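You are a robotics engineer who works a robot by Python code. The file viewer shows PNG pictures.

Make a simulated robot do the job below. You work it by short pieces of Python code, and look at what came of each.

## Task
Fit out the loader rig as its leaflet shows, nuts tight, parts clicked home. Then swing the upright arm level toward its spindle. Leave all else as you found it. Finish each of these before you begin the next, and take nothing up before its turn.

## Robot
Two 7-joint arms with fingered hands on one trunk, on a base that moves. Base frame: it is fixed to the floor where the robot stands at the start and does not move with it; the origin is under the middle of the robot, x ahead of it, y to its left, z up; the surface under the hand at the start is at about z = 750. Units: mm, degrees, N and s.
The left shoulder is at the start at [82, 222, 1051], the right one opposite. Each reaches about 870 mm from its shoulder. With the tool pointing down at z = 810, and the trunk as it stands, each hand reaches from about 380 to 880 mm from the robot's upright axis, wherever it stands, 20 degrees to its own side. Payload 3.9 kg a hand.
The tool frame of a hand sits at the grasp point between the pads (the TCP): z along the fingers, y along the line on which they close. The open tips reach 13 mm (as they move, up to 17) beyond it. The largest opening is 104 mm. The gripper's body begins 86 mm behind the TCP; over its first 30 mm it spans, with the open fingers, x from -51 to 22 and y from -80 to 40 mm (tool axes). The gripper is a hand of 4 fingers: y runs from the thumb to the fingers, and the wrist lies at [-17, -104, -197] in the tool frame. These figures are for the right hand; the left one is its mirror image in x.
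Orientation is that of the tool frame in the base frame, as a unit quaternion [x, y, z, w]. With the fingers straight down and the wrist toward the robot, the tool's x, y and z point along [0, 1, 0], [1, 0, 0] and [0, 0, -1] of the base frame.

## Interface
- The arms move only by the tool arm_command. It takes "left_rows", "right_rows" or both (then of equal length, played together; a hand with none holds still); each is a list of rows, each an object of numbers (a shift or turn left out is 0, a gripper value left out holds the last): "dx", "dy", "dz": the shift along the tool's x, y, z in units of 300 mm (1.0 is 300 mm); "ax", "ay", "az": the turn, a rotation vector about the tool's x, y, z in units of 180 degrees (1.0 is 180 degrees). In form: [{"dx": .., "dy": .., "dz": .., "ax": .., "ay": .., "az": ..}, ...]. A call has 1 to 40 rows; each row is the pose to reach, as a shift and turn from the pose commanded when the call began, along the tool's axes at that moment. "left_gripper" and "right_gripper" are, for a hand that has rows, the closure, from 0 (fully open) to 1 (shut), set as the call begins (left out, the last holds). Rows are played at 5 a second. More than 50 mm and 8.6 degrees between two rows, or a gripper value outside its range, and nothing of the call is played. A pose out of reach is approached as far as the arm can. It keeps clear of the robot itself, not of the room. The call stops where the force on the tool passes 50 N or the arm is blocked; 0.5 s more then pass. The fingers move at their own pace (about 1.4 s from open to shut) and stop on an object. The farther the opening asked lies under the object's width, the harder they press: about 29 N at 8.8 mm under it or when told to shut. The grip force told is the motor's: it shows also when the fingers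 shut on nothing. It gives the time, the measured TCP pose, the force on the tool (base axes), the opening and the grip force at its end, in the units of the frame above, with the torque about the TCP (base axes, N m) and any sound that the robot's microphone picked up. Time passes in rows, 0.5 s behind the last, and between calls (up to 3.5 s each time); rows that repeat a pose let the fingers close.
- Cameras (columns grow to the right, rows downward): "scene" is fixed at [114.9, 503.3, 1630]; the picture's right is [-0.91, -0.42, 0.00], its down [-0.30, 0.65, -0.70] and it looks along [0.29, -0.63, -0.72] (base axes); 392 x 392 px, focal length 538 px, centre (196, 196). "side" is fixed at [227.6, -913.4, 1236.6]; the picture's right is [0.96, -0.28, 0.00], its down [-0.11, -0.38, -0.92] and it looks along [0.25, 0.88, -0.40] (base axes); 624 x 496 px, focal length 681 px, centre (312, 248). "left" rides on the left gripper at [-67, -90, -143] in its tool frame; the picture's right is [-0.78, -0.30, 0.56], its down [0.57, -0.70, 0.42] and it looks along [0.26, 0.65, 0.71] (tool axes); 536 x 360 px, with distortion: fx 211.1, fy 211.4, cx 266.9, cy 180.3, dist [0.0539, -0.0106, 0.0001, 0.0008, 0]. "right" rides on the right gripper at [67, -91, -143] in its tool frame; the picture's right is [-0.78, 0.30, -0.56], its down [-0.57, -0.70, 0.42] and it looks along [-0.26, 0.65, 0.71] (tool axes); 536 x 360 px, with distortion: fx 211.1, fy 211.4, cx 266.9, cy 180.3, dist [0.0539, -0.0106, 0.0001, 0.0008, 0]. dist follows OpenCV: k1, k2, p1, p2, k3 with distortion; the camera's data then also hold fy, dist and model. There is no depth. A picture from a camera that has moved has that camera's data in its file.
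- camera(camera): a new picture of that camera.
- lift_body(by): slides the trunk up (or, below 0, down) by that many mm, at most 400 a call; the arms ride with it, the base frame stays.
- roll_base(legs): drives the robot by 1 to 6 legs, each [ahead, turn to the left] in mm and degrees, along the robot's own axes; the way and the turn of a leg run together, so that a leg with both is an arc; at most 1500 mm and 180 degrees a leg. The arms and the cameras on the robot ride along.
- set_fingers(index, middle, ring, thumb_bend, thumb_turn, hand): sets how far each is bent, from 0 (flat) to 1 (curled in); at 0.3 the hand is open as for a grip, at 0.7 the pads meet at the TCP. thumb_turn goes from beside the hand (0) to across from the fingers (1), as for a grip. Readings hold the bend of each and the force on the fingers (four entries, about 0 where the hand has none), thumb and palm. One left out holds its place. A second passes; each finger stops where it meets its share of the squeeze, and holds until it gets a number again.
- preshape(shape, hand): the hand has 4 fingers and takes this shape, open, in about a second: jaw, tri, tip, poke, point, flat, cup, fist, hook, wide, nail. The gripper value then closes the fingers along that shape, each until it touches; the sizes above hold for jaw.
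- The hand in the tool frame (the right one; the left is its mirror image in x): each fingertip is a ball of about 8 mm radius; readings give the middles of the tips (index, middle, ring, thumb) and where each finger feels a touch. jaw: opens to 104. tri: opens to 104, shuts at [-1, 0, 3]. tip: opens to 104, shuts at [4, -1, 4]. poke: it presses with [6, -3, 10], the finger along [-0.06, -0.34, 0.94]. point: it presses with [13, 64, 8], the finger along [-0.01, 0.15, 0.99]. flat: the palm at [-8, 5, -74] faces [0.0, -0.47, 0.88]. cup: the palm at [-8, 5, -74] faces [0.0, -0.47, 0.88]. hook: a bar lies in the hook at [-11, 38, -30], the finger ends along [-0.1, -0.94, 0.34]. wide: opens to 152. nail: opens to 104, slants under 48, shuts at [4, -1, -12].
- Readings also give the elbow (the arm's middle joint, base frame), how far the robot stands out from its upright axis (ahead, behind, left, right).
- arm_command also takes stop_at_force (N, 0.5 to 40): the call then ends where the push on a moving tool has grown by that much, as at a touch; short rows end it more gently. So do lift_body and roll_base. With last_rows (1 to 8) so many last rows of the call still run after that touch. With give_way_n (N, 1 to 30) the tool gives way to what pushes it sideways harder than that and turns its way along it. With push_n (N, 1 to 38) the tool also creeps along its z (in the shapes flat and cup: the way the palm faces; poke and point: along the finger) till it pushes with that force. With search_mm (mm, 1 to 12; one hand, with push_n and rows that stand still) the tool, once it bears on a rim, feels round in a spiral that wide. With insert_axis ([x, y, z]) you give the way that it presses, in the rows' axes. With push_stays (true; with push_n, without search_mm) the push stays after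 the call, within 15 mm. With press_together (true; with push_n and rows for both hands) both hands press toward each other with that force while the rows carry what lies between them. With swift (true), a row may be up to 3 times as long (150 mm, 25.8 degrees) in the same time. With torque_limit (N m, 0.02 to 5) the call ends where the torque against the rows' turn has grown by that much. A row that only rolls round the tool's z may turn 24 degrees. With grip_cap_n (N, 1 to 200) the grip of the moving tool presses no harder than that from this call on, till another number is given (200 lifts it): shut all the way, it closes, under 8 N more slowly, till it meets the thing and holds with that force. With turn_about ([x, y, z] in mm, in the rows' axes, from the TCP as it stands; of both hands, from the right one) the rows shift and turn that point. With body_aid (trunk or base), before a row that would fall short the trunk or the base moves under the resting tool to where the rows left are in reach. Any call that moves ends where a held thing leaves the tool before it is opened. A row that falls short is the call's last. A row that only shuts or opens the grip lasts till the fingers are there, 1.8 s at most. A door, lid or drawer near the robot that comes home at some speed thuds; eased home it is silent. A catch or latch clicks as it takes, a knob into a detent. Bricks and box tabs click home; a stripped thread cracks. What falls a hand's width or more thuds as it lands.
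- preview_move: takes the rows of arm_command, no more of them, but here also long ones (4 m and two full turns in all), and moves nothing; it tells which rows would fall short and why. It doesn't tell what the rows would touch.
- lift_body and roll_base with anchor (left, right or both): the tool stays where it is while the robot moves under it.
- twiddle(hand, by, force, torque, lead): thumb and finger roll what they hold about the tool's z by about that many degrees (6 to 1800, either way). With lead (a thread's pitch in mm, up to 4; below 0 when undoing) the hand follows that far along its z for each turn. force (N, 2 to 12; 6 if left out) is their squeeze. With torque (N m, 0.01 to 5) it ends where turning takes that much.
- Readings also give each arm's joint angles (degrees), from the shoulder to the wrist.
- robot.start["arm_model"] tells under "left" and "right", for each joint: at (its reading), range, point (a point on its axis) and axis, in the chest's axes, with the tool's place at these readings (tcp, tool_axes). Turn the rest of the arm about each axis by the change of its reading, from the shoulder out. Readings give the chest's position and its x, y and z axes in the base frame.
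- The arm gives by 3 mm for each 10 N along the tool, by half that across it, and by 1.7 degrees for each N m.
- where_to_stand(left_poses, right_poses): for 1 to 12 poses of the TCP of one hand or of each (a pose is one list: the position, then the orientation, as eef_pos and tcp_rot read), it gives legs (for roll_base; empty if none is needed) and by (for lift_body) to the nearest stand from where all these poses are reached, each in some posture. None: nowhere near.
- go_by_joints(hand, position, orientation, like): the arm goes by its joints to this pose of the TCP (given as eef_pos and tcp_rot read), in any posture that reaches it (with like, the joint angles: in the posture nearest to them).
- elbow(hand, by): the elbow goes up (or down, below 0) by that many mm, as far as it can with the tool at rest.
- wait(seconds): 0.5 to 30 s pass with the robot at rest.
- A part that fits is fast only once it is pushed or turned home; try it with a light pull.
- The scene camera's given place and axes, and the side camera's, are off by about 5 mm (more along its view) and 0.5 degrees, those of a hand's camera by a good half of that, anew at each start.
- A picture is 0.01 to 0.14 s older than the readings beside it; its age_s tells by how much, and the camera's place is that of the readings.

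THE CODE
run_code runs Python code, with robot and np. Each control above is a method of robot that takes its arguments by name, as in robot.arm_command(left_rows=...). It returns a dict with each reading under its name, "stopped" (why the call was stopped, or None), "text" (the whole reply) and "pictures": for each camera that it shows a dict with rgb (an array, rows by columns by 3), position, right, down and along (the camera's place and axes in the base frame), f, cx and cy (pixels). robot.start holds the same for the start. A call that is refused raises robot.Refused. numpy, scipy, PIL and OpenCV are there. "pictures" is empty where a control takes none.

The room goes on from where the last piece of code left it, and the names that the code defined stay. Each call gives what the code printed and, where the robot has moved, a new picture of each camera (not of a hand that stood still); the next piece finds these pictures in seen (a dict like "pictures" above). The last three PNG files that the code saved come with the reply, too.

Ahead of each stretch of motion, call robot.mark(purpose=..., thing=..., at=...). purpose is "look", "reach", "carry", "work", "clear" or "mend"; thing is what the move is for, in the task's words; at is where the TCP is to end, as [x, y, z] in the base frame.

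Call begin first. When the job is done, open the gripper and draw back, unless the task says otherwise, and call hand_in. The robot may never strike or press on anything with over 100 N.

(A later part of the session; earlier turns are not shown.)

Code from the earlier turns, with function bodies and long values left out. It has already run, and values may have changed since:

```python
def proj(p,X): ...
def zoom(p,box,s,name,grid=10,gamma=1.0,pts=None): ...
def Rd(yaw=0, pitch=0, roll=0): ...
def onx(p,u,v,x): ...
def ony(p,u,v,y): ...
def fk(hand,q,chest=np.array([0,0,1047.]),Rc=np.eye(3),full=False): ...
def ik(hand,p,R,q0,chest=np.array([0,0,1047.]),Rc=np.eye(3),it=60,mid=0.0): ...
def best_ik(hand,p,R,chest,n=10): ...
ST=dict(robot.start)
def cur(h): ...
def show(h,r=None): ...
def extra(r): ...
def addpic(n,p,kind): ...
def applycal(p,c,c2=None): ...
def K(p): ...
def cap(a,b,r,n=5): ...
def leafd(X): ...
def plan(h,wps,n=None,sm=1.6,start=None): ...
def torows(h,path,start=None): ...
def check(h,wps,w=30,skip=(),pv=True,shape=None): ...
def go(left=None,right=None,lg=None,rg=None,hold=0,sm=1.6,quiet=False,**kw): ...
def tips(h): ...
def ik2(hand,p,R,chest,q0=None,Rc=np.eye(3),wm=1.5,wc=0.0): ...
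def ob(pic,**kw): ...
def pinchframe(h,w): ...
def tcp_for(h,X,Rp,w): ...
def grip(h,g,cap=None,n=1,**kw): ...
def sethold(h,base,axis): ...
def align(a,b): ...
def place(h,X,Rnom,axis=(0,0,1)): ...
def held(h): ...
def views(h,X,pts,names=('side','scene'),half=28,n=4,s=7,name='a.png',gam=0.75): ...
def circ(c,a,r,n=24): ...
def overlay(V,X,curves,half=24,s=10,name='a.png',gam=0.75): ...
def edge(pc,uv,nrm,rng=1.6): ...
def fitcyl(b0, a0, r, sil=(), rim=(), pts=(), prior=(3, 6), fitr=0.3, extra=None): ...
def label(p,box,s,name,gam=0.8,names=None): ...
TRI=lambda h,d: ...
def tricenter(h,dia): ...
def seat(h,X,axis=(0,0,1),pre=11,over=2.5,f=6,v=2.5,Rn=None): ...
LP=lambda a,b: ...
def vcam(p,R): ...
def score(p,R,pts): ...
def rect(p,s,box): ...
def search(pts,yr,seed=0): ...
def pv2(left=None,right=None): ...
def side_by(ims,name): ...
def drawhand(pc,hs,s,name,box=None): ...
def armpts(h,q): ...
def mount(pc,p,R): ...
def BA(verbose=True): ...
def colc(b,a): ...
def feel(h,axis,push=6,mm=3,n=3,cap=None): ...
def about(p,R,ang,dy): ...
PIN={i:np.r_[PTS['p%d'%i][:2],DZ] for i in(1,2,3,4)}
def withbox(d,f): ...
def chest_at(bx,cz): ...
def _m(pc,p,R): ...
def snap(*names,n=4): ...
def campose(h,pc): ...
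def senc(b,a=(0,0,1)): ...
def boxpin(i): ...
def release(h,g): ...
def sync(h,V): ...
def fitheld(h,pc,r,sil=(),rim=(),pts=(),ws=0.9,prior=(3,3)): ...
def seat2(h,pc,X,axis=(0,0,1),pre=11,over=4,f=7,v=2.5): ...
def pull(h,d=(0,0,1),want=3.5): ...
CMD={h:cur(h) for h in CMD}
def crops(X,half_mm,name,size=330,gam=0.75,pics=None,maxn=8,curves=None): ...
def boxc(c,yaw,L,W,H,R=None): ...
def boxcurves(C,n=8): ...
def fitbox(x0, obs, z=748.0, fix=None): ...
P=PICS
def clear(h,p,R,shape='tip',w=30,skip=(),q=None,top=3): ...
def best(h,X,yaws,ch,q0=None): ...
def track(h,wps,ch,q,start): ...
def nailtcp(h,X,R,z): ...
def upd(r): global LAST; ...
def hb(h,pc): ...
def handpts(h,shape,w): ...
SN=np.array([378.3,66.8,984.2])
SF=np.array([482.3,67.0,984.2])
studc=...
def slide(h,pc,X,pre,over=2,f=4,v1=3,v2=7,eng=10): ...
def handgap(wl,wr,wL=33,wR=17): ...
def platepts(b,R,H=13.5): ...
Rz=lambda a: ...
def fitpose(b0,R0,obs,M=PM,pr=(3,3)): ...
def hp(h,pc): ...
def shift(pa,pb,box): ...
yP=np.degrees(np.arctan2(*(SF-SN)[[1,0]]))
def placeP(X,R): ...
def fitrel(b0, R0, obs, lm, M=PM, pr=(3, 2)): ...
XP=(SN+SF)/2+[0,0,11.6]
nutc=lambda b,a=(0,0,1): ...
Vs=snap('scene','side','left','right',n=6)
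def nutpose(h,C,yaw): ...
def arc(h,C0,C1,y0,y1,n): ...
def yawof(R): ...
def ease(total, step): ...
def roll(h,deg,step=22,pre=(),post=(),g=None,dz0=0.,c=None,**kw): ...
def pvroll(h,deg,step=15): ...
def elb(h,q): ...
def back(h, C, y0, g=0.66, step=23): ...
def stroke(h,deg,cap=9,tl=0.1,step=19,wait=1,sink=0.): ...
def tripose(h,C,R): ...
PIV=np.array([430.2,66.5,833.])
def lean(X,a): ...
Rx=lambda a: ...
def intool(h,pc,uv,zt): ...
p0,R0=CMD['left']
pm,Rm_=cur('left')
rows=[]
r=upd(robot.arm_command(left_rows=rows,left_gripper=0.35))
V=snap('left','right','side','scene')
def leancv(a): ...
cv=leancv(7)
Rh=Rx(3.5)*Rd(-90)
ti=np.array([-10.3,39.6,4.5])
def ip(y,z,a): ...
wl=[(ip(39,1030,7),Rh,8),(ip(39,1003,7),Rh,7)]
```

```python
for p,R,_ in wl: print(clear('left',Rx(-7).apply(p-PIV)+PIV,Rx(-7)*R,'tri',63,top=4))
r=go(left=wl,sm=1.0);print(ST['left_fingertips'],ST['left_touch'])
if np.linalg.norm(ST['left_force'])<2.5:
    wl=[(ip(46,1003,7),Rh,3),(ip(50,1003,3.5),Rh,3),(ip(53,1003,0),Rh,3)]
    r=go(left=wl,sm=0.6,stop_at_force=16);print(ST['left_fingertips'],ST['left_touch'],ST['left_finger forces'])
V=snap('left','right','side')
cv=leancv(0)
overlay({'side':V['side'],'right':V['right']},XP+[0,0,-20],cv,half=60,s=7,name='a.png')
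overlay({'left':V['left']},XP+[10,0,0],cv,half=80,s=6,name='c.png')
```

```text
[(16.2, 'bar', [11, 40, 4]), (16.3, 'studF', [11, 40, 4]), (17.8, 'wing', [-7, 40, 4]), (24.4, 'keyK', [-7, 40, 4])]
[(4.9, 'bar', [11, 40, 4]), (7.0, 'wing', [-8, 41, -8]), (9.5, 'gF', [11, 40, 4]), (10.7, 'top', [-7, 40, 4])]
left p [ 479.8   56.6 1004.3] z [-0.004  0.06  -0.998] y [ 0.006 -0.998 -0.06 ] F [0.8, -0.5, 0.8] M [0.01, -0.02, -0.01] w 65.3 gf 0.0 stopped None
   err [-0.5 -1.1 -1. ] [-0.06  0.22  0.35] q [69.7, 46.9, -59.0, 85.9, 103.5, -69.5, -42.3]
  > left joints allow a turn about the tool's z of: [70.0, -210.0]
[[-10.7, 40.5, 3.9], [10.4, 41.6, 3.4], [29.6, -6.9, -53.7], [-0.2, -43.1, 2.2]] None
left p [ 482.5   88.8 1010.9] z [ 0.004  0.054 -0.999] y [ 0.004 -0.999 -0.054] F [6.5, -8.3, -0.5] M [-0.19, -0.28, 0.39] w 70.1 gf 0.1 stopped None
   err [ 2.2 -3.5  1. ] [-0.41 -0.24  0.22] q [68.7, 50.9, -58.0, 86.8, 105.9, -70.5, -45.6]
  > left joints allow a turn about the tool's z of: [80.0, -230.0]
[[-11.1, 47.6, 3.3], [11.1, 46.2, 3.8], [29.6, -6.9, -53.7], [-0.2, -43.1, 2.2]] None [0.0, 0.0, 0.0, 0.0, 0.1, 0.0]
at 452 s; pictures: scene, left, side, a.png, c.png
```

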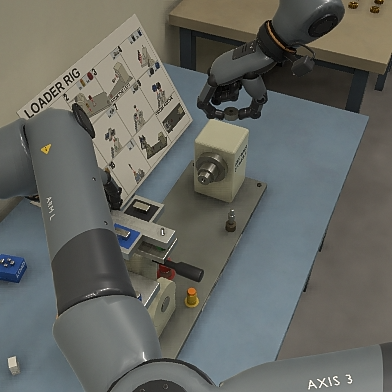

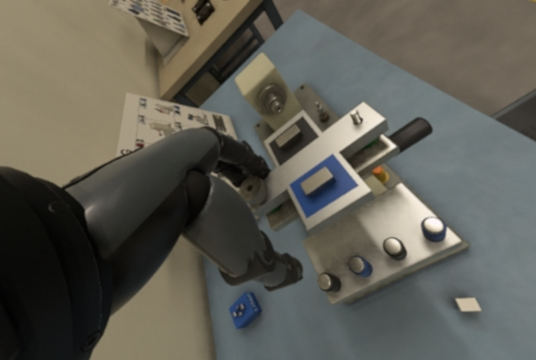

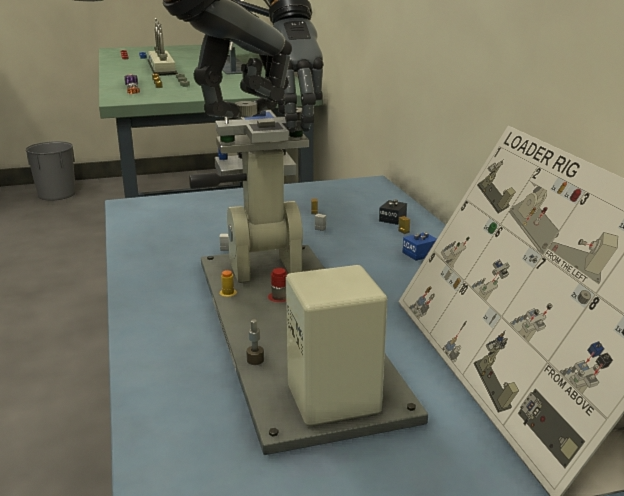

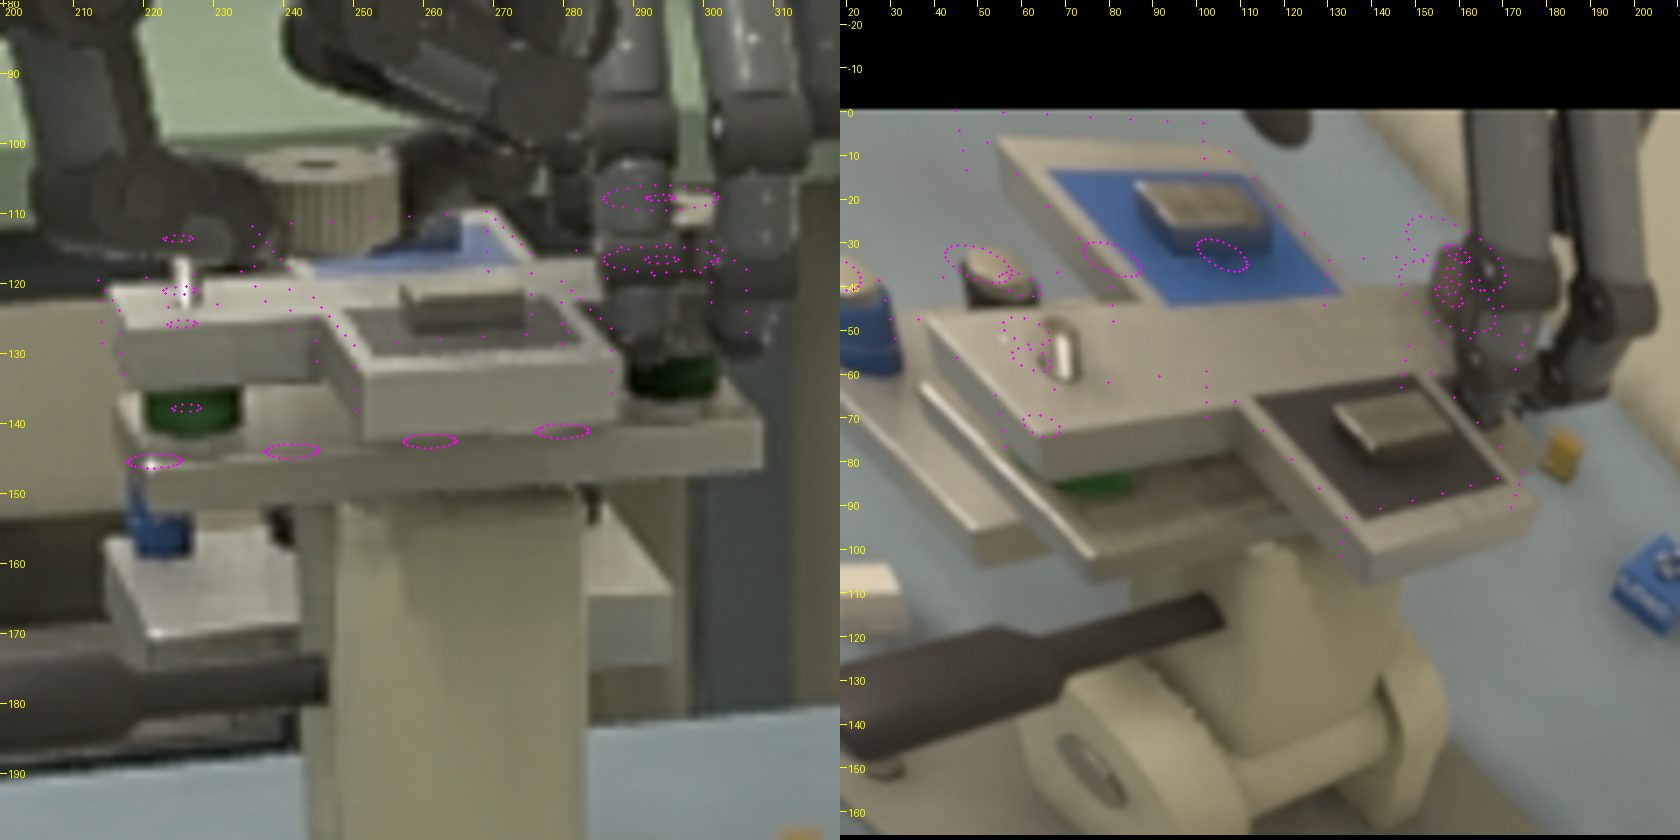

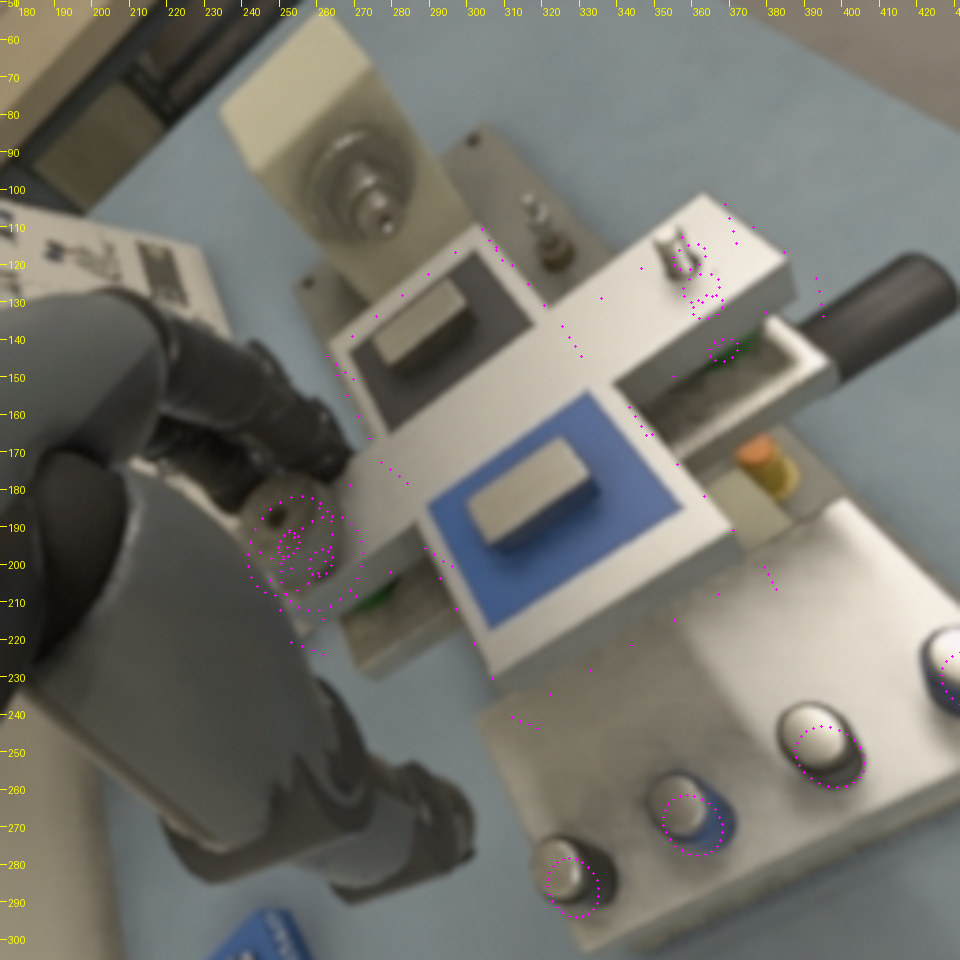

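```python
rows=[]
for i in range(1,6):
    v=Rh.inv().apply([0,2.4*i,0.05*i])/300;rows.append(dict(dx=float(v[0]),dy=float(v[1]),dz=float(v[2])))
r=upd(robot.arm_command(left_rows=rows,stop_at_force=7));show('left');extra(r);print(ST['left_fingertips'],ST['left_touch'],ST['left_finger forces'])
V=snap('left','right','side')
overlay({'side':V['side'],'right':V['right']},XP+[0,0,-20],cv,half=60,s=7,name='a.png')
overlay({'left':V['left']},XP+[10,0,0],cv,half=80,s=6,name='c.png')
print(shift(P['S3'],V['side'],(212,120,284,152)))
```

```text
left p [ 482.7   98.8 1012.3] z [ 0.004  0.054 -0.999] y [ 0.002 -0.999 -0.054] F [6.4, -11.4, 0.7] M [-0.27, -0.24, 0.41] w 70.9 gf 0.0 stopped None
  > left joints allow a turn about the tool's z of: [80.0, -230.0]
[[-10.9, 49.0, 3.6], [10.9, 47.5, 3.4], [29.6, -6.9, -53.7], [-0.2, -43.1, 2.2]] None [0.0, 0.1, 0.1, 0.0, 0.0, 0.0]
(array([-0.19,  0.13], dtype=float32), 0.966)
at 453 s; pictures: scene, left, side, a.png, c.png
```

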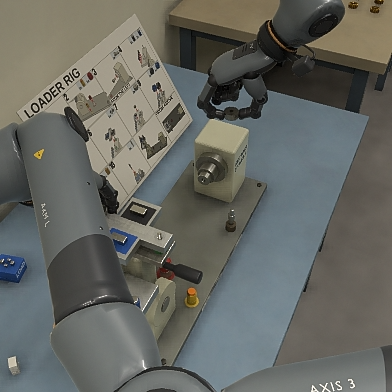

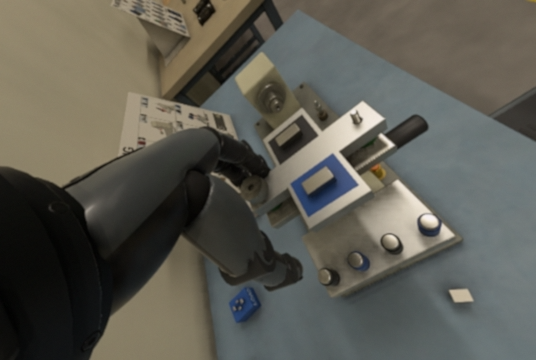

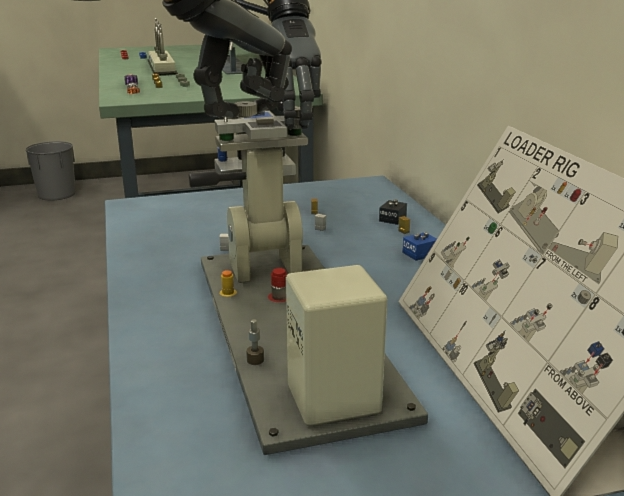

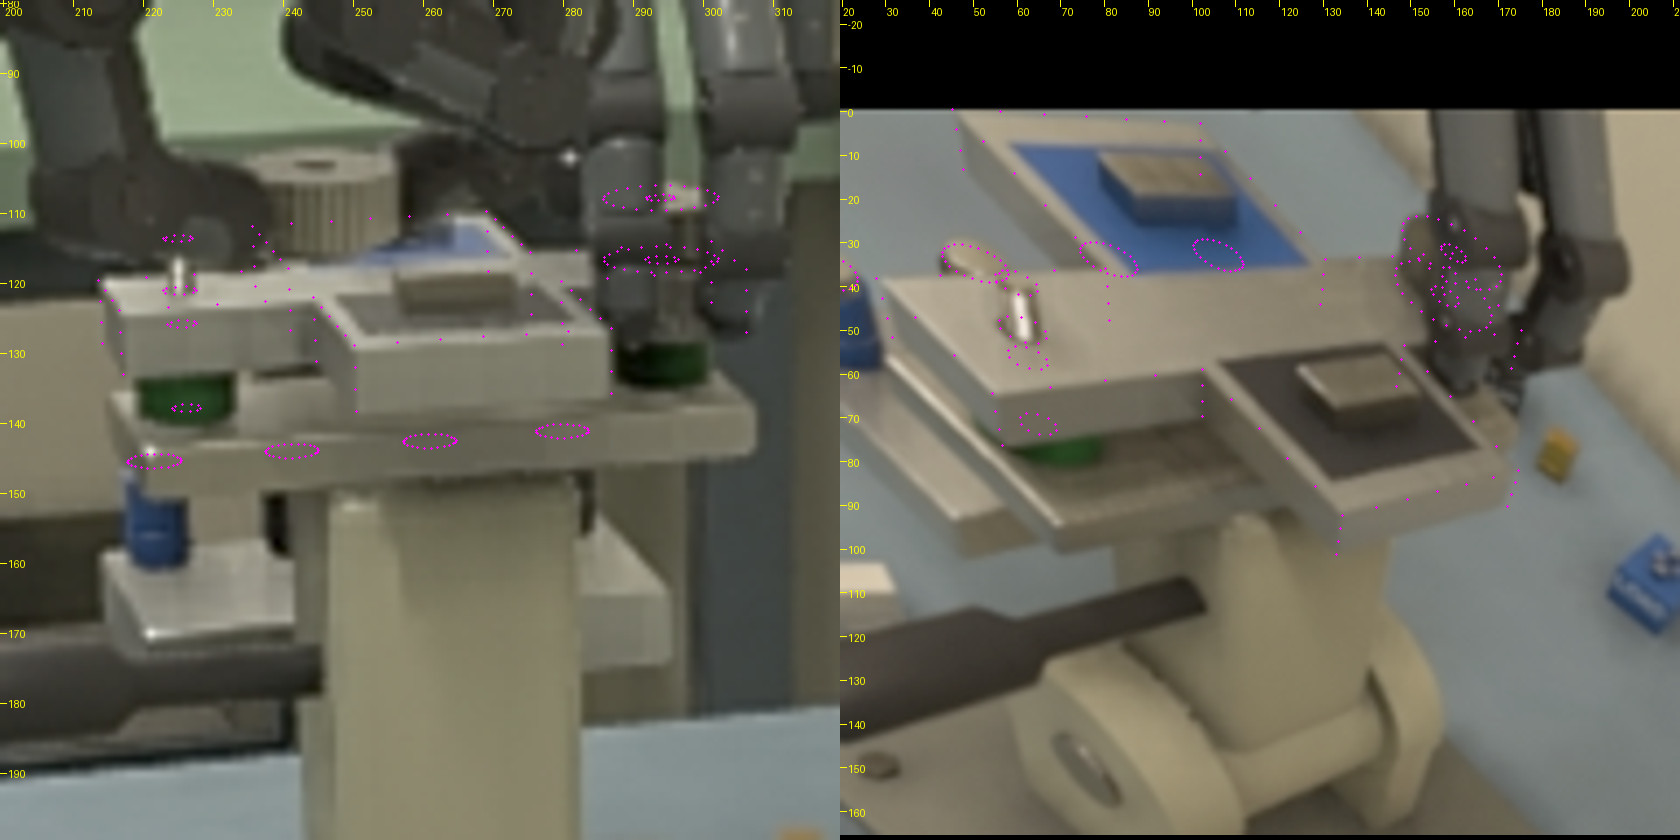

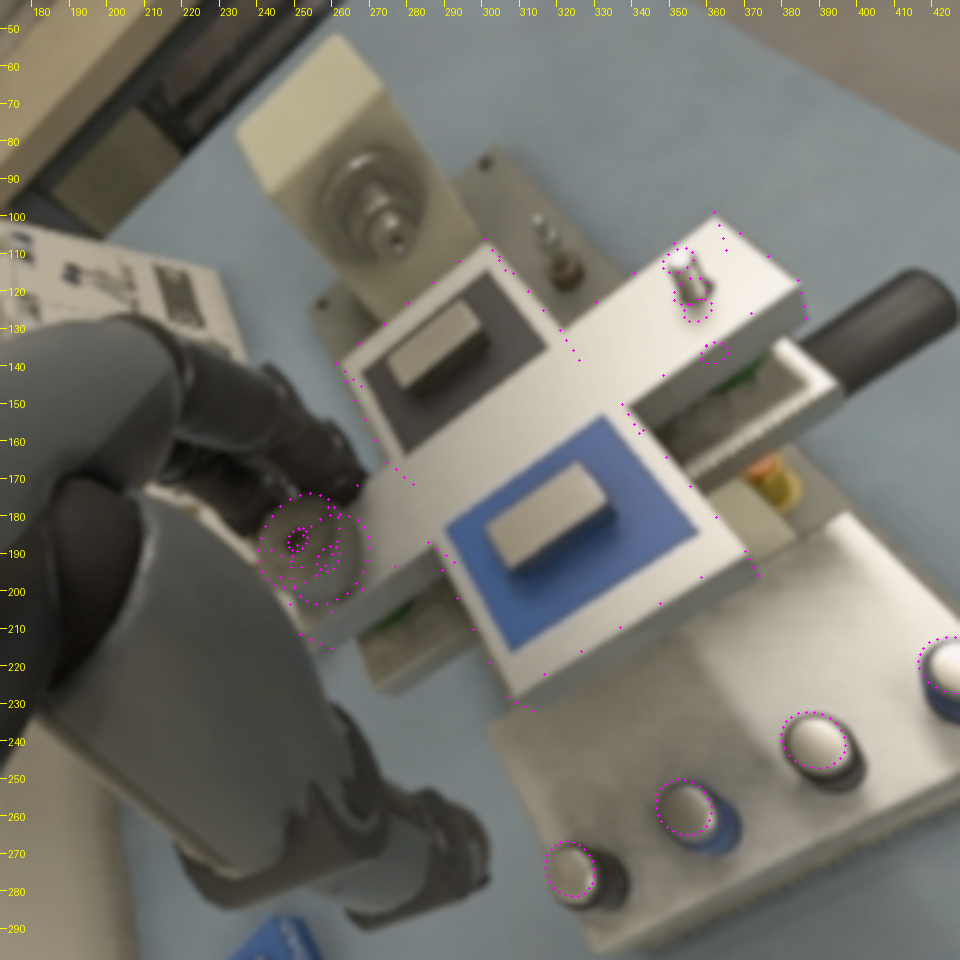

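```python
CMD['left']=(cur('left')[0]+[-2,4,0],Rh)
robot.mark(purpose='reach',thing='nut',at=[486,68,1020])
p0=CMD['left'][0]
XN=np.r_[482.4,67.0,1017.2]
pg,Rg=tcp_for('left',XN,Rd(-72),20)
r=go(left=[(p0+[0,-20,0],Rh,7),(p0+[0,-24,22],Rh,12),(pg+[0,0,24],Rg,12)],sm=1.0)
r=upd(robot.preshape(shape='tip',hand='left'))
V=snap('left');sync('left',V)
r=go(left=[(pg+[0,0,22],Rg,2),(pg,Rg,6)],lg=0.62,sm=1.0,hold=1)
print(ST['left_fingertips'],tips('left')[[0,3]].round(1),ST['left_touch'])
V=snap('left','right','side')
overlay({'left':V['left'],'side':V['side'],'right':V['right']},XN,nutc(SF+[0,0,25.1]),half=22,s=12,name='a.png')
print(shift(P['S3'],V['side'],(212,120,284,152)))
```

```text
left p [ 485.9   69.7 1042.2] z [ 0.016 -0.037 -0.999] y [ 0.502 -0.864  0.04 ] F [-0.5, -0.6, 0.1] M [0.05, 0.0, -0.02] w 65.6 gf 0.1 stopped None
   err [-0.5  1.4 -2.7] [ 0.09 -0.2   0.09] q [68.1, 59.3, -60.9, 102.9, 89.9, -53.3, -4.5]
  > left joints allow a turn about the tool's z of: [100.0, -180.0]
left p [ 486.3   69.1 1021. ] z [ 0.015 -0.04  -0.999] y [ 0.5   -0.865  0.042] F [0.3, 0.7, -0.6] M [0.01, -0.01, -0.01] w 39.2 gf 0.1 stopped None
   err [-0.1  0.8  0.1] [-0.04 -0.13 -0.05] q [66.4, 58.3, -62.0, 102.2, 88.2, -51.4, -5.1]
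  > left joints allow a turn about the tool's z of: [100.0, -180.0]
[[-9.3, 25.3, 4.9], [11.0, -3.6, -46.8], [29.6, -6.9, -53.7], [-0.6, -29.1, 2.6]] [[ 491.    42.4 1017.2]
 [ 471.3   93.9 1017.2]] None
(array([-0.16,  0.15], dtype=float32), 0.954)
at 460 s; pictures: scene, left, side, a.png
```

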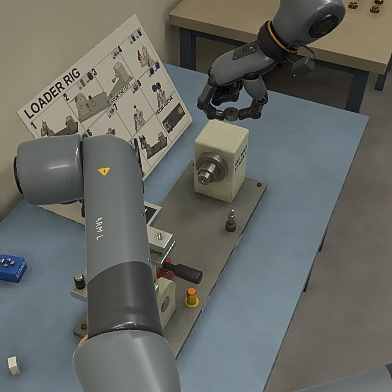

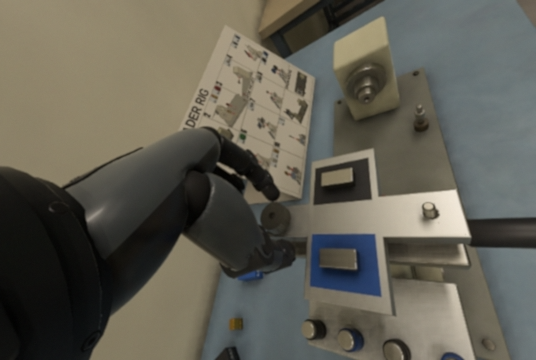

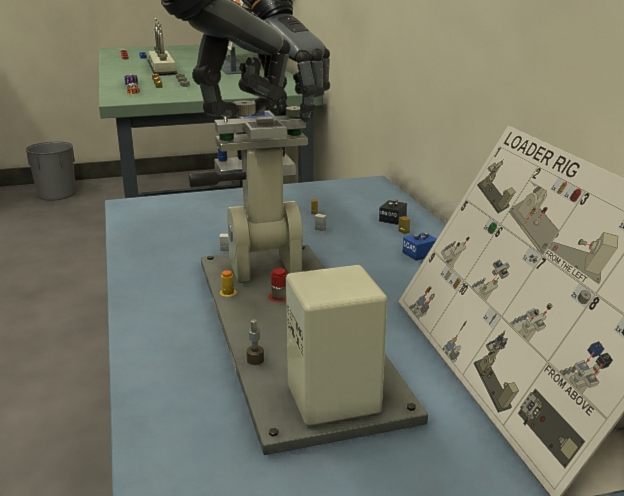

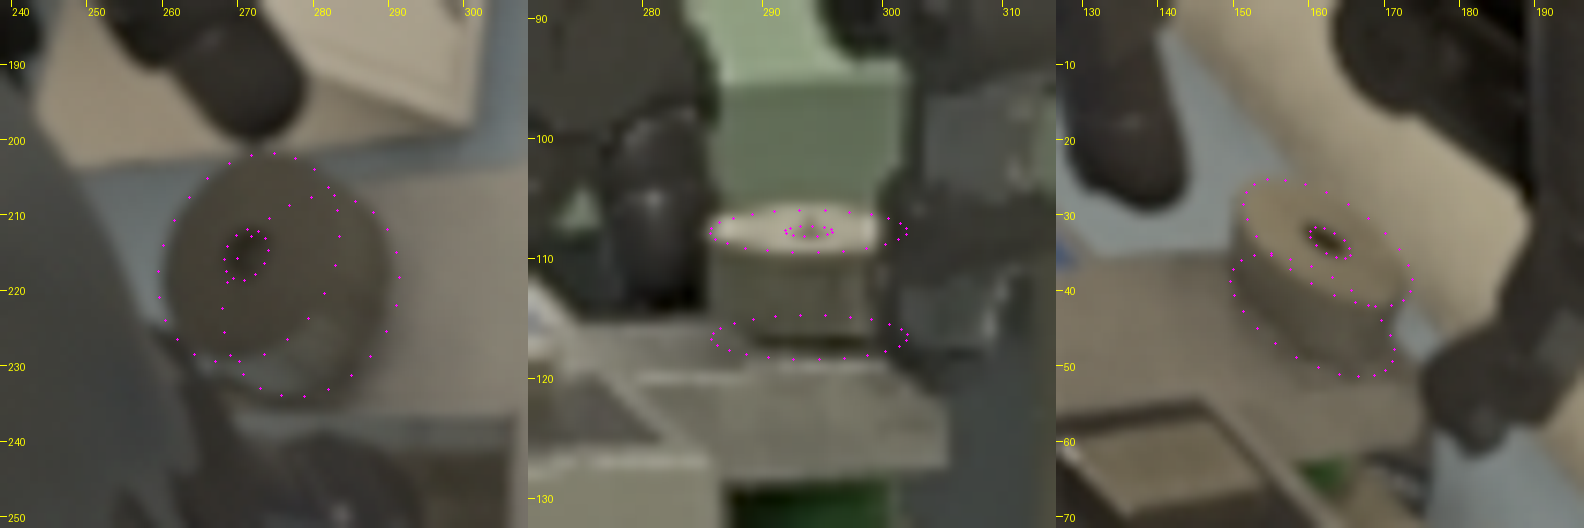

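```python
print(intool('left',V['left'],(271.2,215.3),-1.7).round(1))
r=grip('left',1.0,7,n=3);print(ST['left_touch'],ST.get('left_mean force'))
```

```text
[-4.3  0.1 -1.7]
left p [ 485.1   68.6 1023. ] z [ 0.017 -0.039 -0.999] y [ 0.5   -0.865  0.042] F [-7.6, 0.5, 5.6] M [-0.01, 0.05, -0.07] w 14.8 gf 5.3 stopped None
   tips [[-7.5, 13.8, 4.8], [10.6, -4.1, -47.3], [29.5, -6.9, -56.0], [0.5, -15.3, 3.4]] ff [4.0, 0.1, 0.1, 0.0, 2.9, 0.1]
  > left joints allow a turn about the tool's z of: [100.0, -180.0]
[[-6.6, 11.5, 4.1], None, None, [-0.2, -10.9, 2.7]] [-1.75, 0.06, 2.25]
at 462 s; pictures: scene, left, side
```

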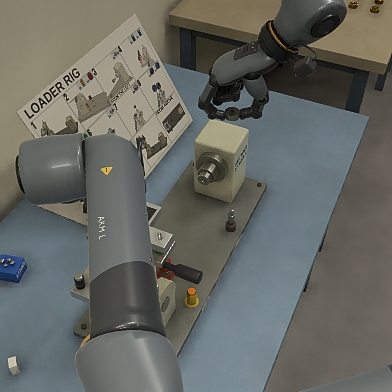

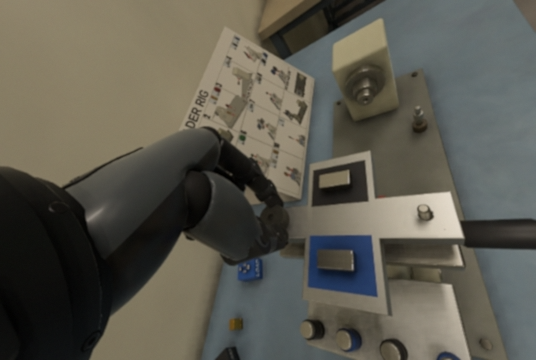

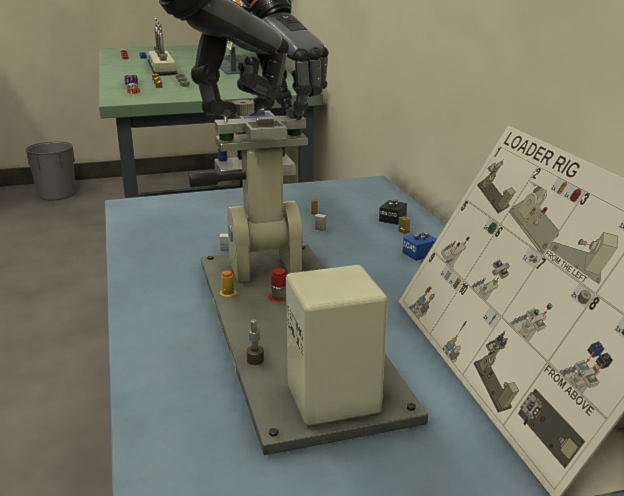

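```python
V=snap('left','right','side',n=6)
side_by([zoom(V['left'],(236,180,306,250),10,None,5,0.6),zoom(V['side'],(272,88,316,132),16,None,5,0.6)],'a.png')
zoom(V['right'],(130,0,200,70),12,'b.png',5,0.6)
print(shift(P['S3'],V['side'],(212,120,284,152)),campose('left',V['left'])[0],CMD['left'][0])
```

```text
(array([-0.13,  0.12], dtype=float32), 0.965) [ 484.29684376   67.25609552 1023.76029703] [ 486.33598223   68.62330431 1020.9113792 ]
at 463 s; pictures: a.png, b.png
```

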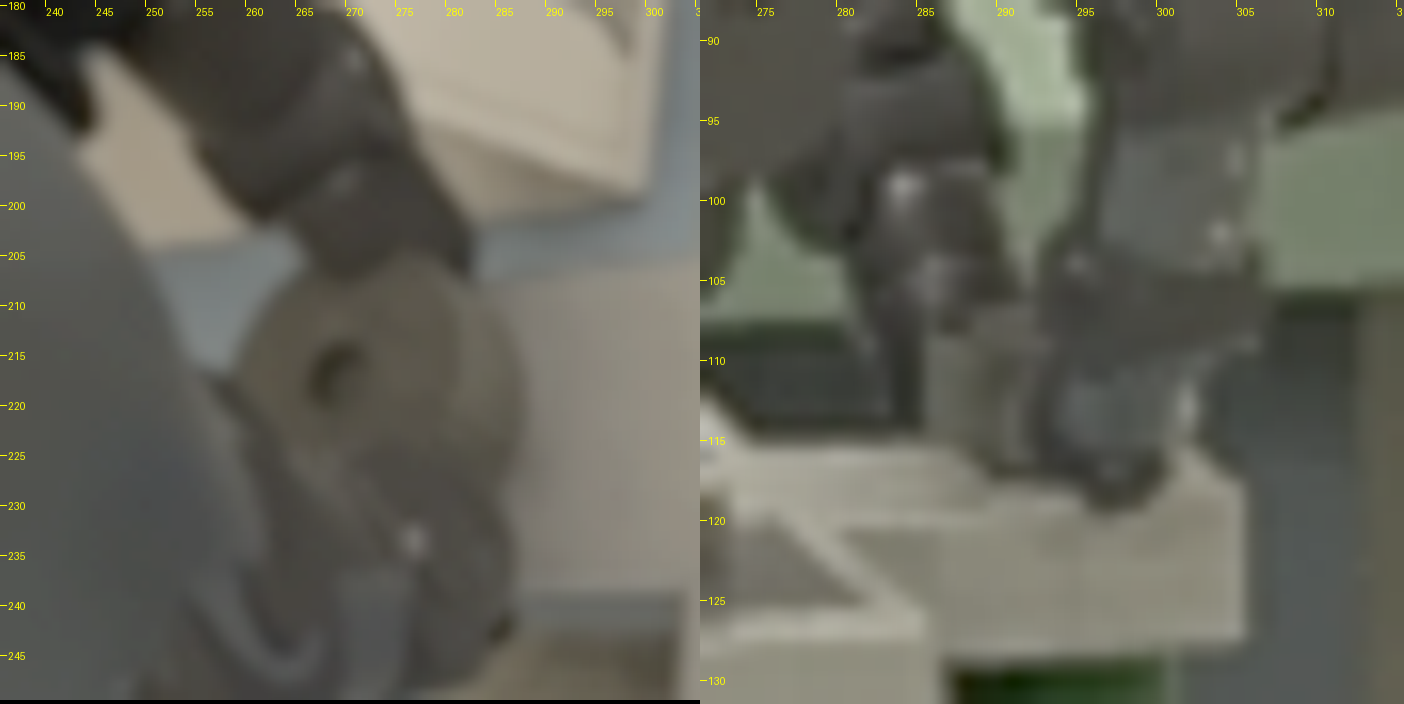

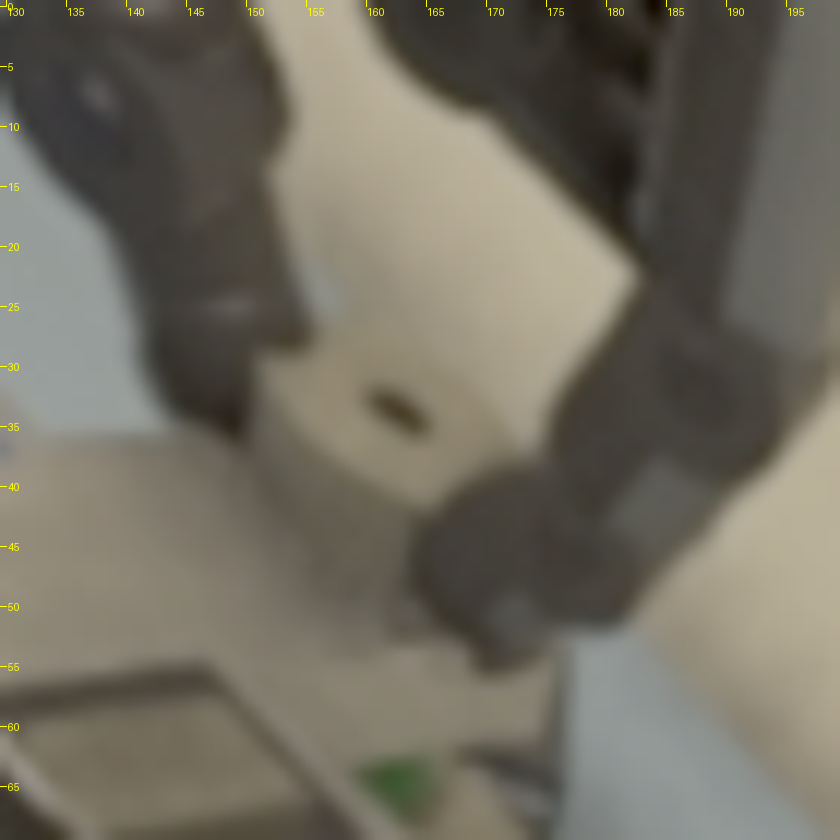

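```python
r=upd(robot.wait(seconds=0.5));show('left');print(ST['left_fingertips'],ST['left_touch'],ST['left_finger forces'],ST.get('left_mean force'),ST['left_bend'])
```

```text
left p [ 481.7   66.7 1023.9] z [ 0.006 -0.04  -0.999] y [ 0.5   -0.865  0.038] F [-13.4, -4.0, 10.0] M [-0.45, 0.74, -0.17] w 11.8 gf 1.9 stopped None
[[-7.9, 13.6, 3.9], [11.1, -2.6, -56.7], [30.5, -4.1, -64.4], [0.8, -15.4, 2.8]] None [0.0, 0.1, 0.0, 0.0, 0.0, 0.0] [-6.93, -1.2, 4.92] [0.66, 1.0, 1.0, 0.66, 1.0]
at 463 s; pictures: scene, side
```

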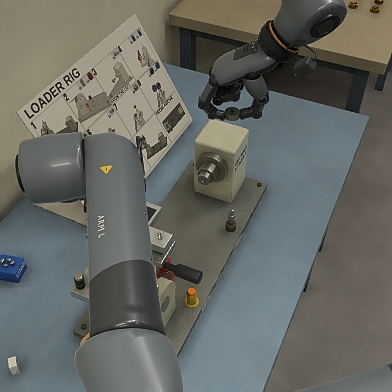

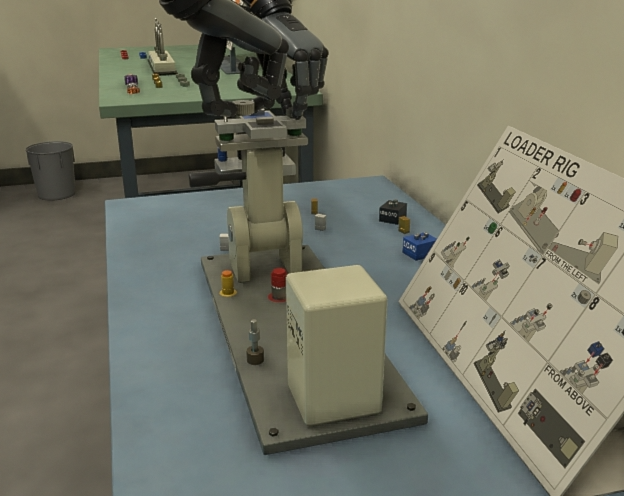

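```python
print(r['text'][:900])
r=grip('left',0.64,n=2);print(ST['left_touch'],ST.get('left_mean force'),r.get('heard'))
V=snap('left','right','side',n=6)
side_by([zoom(V['left'],(236,180,306,250),10,None,5,0.6),zoom(V['side'],(272,88,316,132),16,None,5,0.6)],'a.png')
print(shift(P['S3'],V['side'],(212,120,284,152)))
print([l for l in robot.start['text'].split('\n') if 'arm_model' not in l][:60])
```

```text
clock: 463.2
left_eef_pos: [481.7, 66.7, 1023.9]
left_tcp_rot: [0.966, 0.259, -0.002, 0.02]
left_force: [-13.4, -4.0, 10.0]
left_mean force: [-6.93, -1.2, 4.92]
left_moment: [-0.45, 0.74, -0.17]
left_gripper_width: 11.8
left_grip_force: 1.9
left_shape: tip
left_bend: [0.66, 1.0, 1.0, 0.66, 1.0]
left_finger forces: [0.0, 0.1, 0.0, 0.0, 0.0, 0.0]
left_fingertips: [[-7.9, 13.6, 3.9], [11.1, -2.6, -56.7], [30.5, -4.1, -64.4], [0.8, -15.4, 2.8]]
left_joint angles: [66.7, 58.2, -62.0, 102.3, 88.7, -52.0, -4.7]
left_elbow: [180.7, 408.1, 1215.8]
right_eef_pos: [364.9, -169.3, 1067.8]
right_tcp_rot: [0.609, 0.793, 0.001, 0.003]
right_force: [-0.2, -0.2, -1.0]
right_mean force: [0.19, 0.36, -0.59]
right_moment: [-0.04, 0.05, -0.02]
right_gripper_width: 19.2
right_grip_force: 6.8
right_shape: nail
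right_bend: [0.73, 1.0, 1.0, 0.5, 1.0]
right_finger forces: [6.5, 0.0, 0.0, 0.1, 6.5, 0.1]
right_fing
left p [ 479.9   65.4 1022.3] z [-0.002 -0.04  -0.999] y [ 0.495 -0.868  0.034] F [-0.5, 1.2, 0.1] M [0.05, 0.01, 0.0] w 36.7 gf 0.0 stopped None
   tips [[-9.3, 25.6, 4.6], [10.7, -3.9, -45.8], [28.9, -7.2, -53.3], [0.2, -27.1, 3.6]] ff [0.0, 0.1, 0.1, 0.0, 0.0, 0.0]
  > left joints allow a turn about the tool's z of: [110.0, -170.0]
None [-3.46, -0.31, 0.88] None
(array([-0.07,  0.12], dtype=float32), 0.945)
['clock: 0.0', 'left_eef_pos: [482.5, 319.6, 1077.9]', 'left_tcp_rot: [0.707, 0.707, 0.0, 0.001]', 'left_force: [-0.2, 1.0, -0.1]', 'left_moment: [0.01, 0.0, 0.03]', 'left_gripper_width: 103.4', 'left_grip_force: 0.1', 'left_shape: jaw', 'left_bend: [0.3, 0.3, 0.3, 0.3, 0.98]', 'left_finger forces: [0.0, 0.1, 0.0, 0.0, 0.1, 0.0]', 'left_fingertips: [[-12.2, 58.8, 2.6], [9.9, 59.7, 3.8], [34.5, 60.0, 0.5], [0.7, -60.1, 0.4]]', 'left_joint angles: [36.8, 66.5, 11.7, 127.1, 73.0, -113.6, 40.6]', 'left_elbow: [216.2, 474.7, 993.0]', 'right_eef_pos: [583.7, -140.1, 1084.4]', 'right_tcp_rot: [0.707, 0.707, 0.0, 0.0]', 'right_force: [-0.3, 0.6, 0.2]', 'right_moment: [-0.03, -0.02, -0.01]', 'right_gripper_width: 103.7', 'right_grip_force: 0.0', 'right_shape: jaw', 'right_bend: [0.3, 0.3, 0.3, 0.3, 0.98]', 'right_finger forces: [0.1, 0.0, 0.0, 0.0, 0.0, 0.1]', 'right_fingertips: [[12.2, 59.3, 2.8], [-11.1, 60.0, 4.3], [-34.9, 58.4, 0.0], [-0.4, -60.0, 0.3]]', 'right_joint angles: [82.9, 63.4, -40.2, 91.4, -107.9, 95.8, -139.1]', 'right_elbow: [302.9, -406.3, 1117.3]', 'trunk travel left (down, up): [-500.0, 440.0]', 'robot x, y, heading: [-1.3, 0.1, -0.2]', 'stands out: [660.0, 235.0, 554.0, 483.0]', 'chest position: [0.1, -0.7, 1046.9]', 'chest axes: [[1.0, 0.0, -0.0002],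 [0.0, 1.0, -0.0001], [0.0002, 0.0001, 1.0]]']
at 466 s; pictures: scene, left, side, a.png
```

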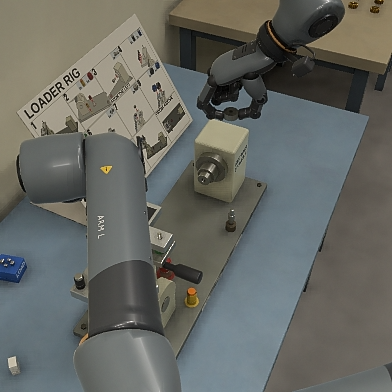

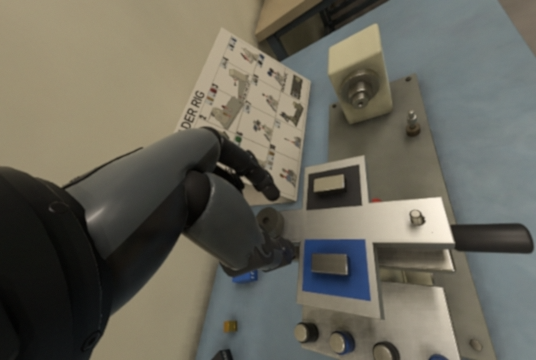

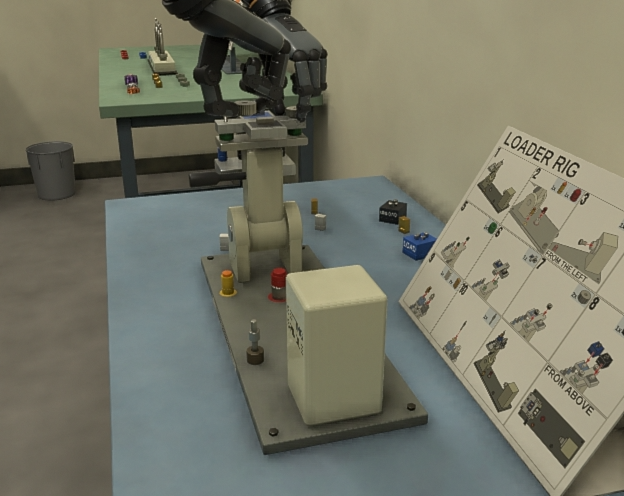

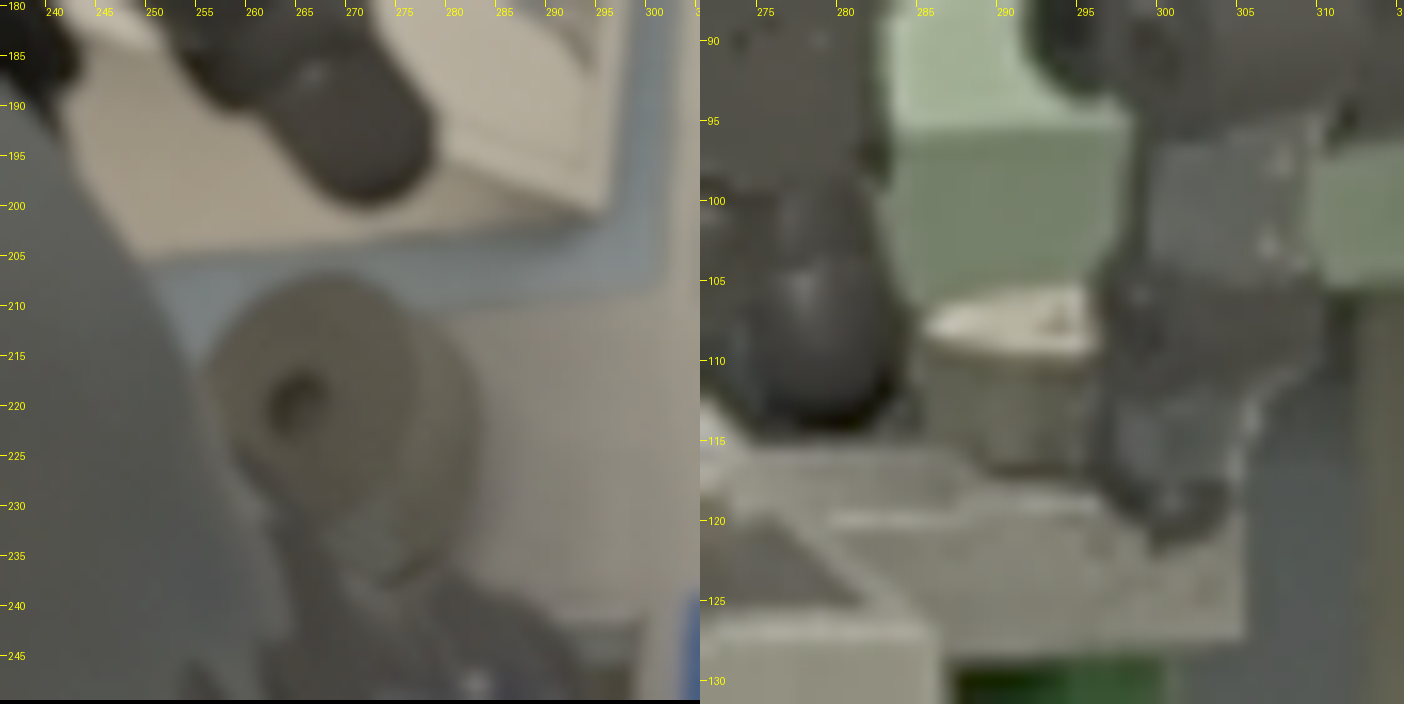

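```python
print(ST['robot x, y, heading'],ST['chest position'],ST['chest axes'],ST['right_eef_pos'])
print(campose('left',V['left'])[0],campose('right',V['right'])[0],[intool('left',V['left'],(265.3,219.7),z_).round(1) for z_ in(0,-1.5)])
# nut height from the side view: brightness down the nut's front
for nm,pc in(('before',Vs['side']),('now',V['side'])):
    print(nm,pc['f32'][102:122,291:295].mean((1,2)).round())
print(proj(K(V['side']),np.array([SF+[-3,-11.8,25.1],SF+[-3,-11.8,38.3],SF+[-3,-14,25.1]])))
```

```text
[-130.6, -0.8, 0.1] [-129.9, -1.4, 1230.5] [[1.0, 0.0029, -0.0001], [-0.0029, 1.0, 0.0], [0.0001, 0.0, 1.0]] [368.1, -168.4, 1067.7]
[ 479.89553926   65.64790815 1022.8605225 ] [ 368.35840764 -170.37193511 1066.66838379] [array([3.1, 0.9, 0. ]), array([ 2.4, -0.1, -1.5])]
before [ 33.  37.  70. 104. 141.  93.  46.  47.  51.  49.  50.  52.  46.  41.  89.  85.  81.  93.  92.  90.]
now [ 71.  71.  69.  74. 116. 127. 118. 127.  59.  41.  45.  46.  46.  44.  41.  28.  65.  97.  80.  81.]
[[294.04392484 118.46218394]
 [293.95994362 109.61093309]
 [294.4205797  118.78917966]]
at 466 s; pictures: none, as the robot has not moved
```

```python
sync('left',V);CMD['left']=(np.array([479.9,65.5,1022.5]),cur('left')[1])
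XN=np.r_[482.5,67.0,1020.4]
pg,Rg=tcp_for('left',XN,Rd(-75),20)
r=go(left=[(pg,Rg,3)],sm=0.6,hold=1)
V=snap('left');print(campose('left',V['left'])[0]-pg,tips('left')[[0,3]].round(1))
overlay({'left':V['left']},XN,nutc(SF+[0,0,25.1]),half=16,s=18,name='a.png',gam=0.6)
```

```text
left p [ 492.7   72.2 1020.8] z [ 0.024 -0.039 -0.999] y [ 0.462 -0.886  0.046] F [-0.6, 0.7, 0.2] M [0.01, 0.0, 0.01] w 36.7 gf 0.1 stopped None
   err [ 6.2  4.1 -3.3] [-0.01 -0.76  0.49] q [66.5, 57.3, -61.1, 99.8, 90.7, -52.4, -10.3]
  > left joints allow a turn about the tool's z of: [90.0, -180.0]
[ 4.6648522   2.98067039 -2.81417453] [[ 496.4   45.  1017.4]
 [ 480.4   96.2 1016. ]]
at 467 s; pictures: scene, left, side, a.png
```

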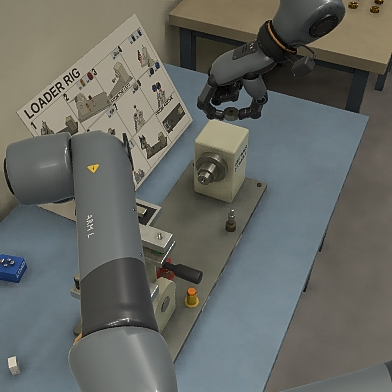

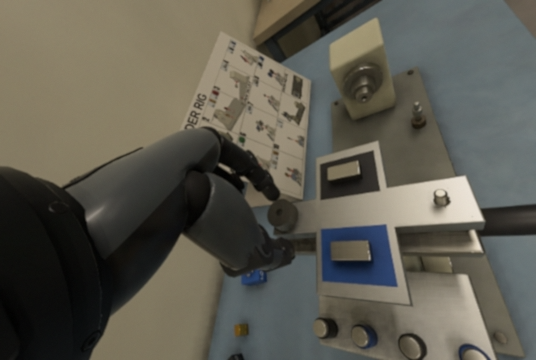

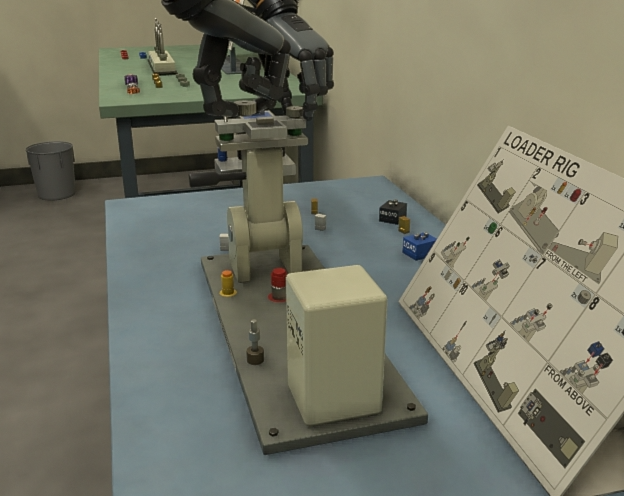

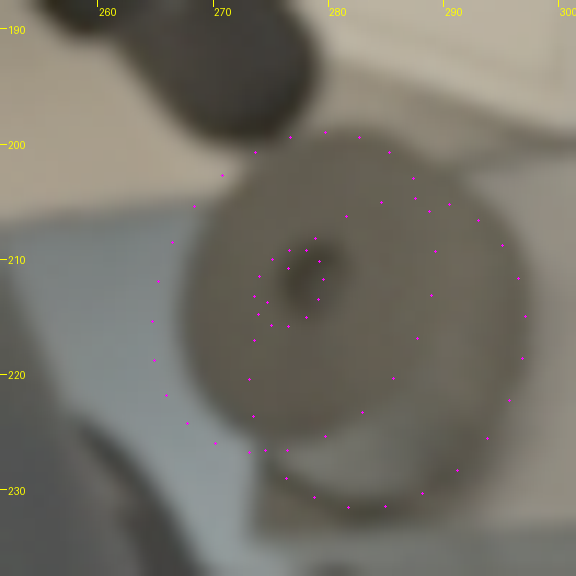

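```python
CMD['left']=(np.array([492.5,71.6,1021.0]),cur('left')[1])
r=go(left=[(pg,Rg,4)],sm=0.6,hold=1)
V=snap('left');print(campose('left',V['left'])[0]-pg,tips('left')[[0,3]].round(1))
overlay({'left':V['left']},XN,nutc(SF+[0,0,25.1]),half=16,s=18,name='a.png',gam=0.6)
```

```text
left p [ 488.2   69.  1026.4] z [ 0.012 -0.034 -0.999] y [ 0.457 -0.889  0.036] F [0.7, -0.3, -0.1] M [-0.01, 0.01, -0.01] w 36.7 gf 0.0 stopped None
   err [1.7 0.9 2.3] [ 0.3  -0.1   0.11] q [66.9, 57.4, -60.9, 100.4, 91.3, -53.5, -9.9]
  > left joints allow a turn about the tool's z of: [100.0, -180.0]
[1.05396132 0.69299761 0.49882104] [[ 491.7   41.8 1022.8]
 [ 476.    93.1 1021.8]]
at 468 s; pictures: scene, left, side, a.png
```

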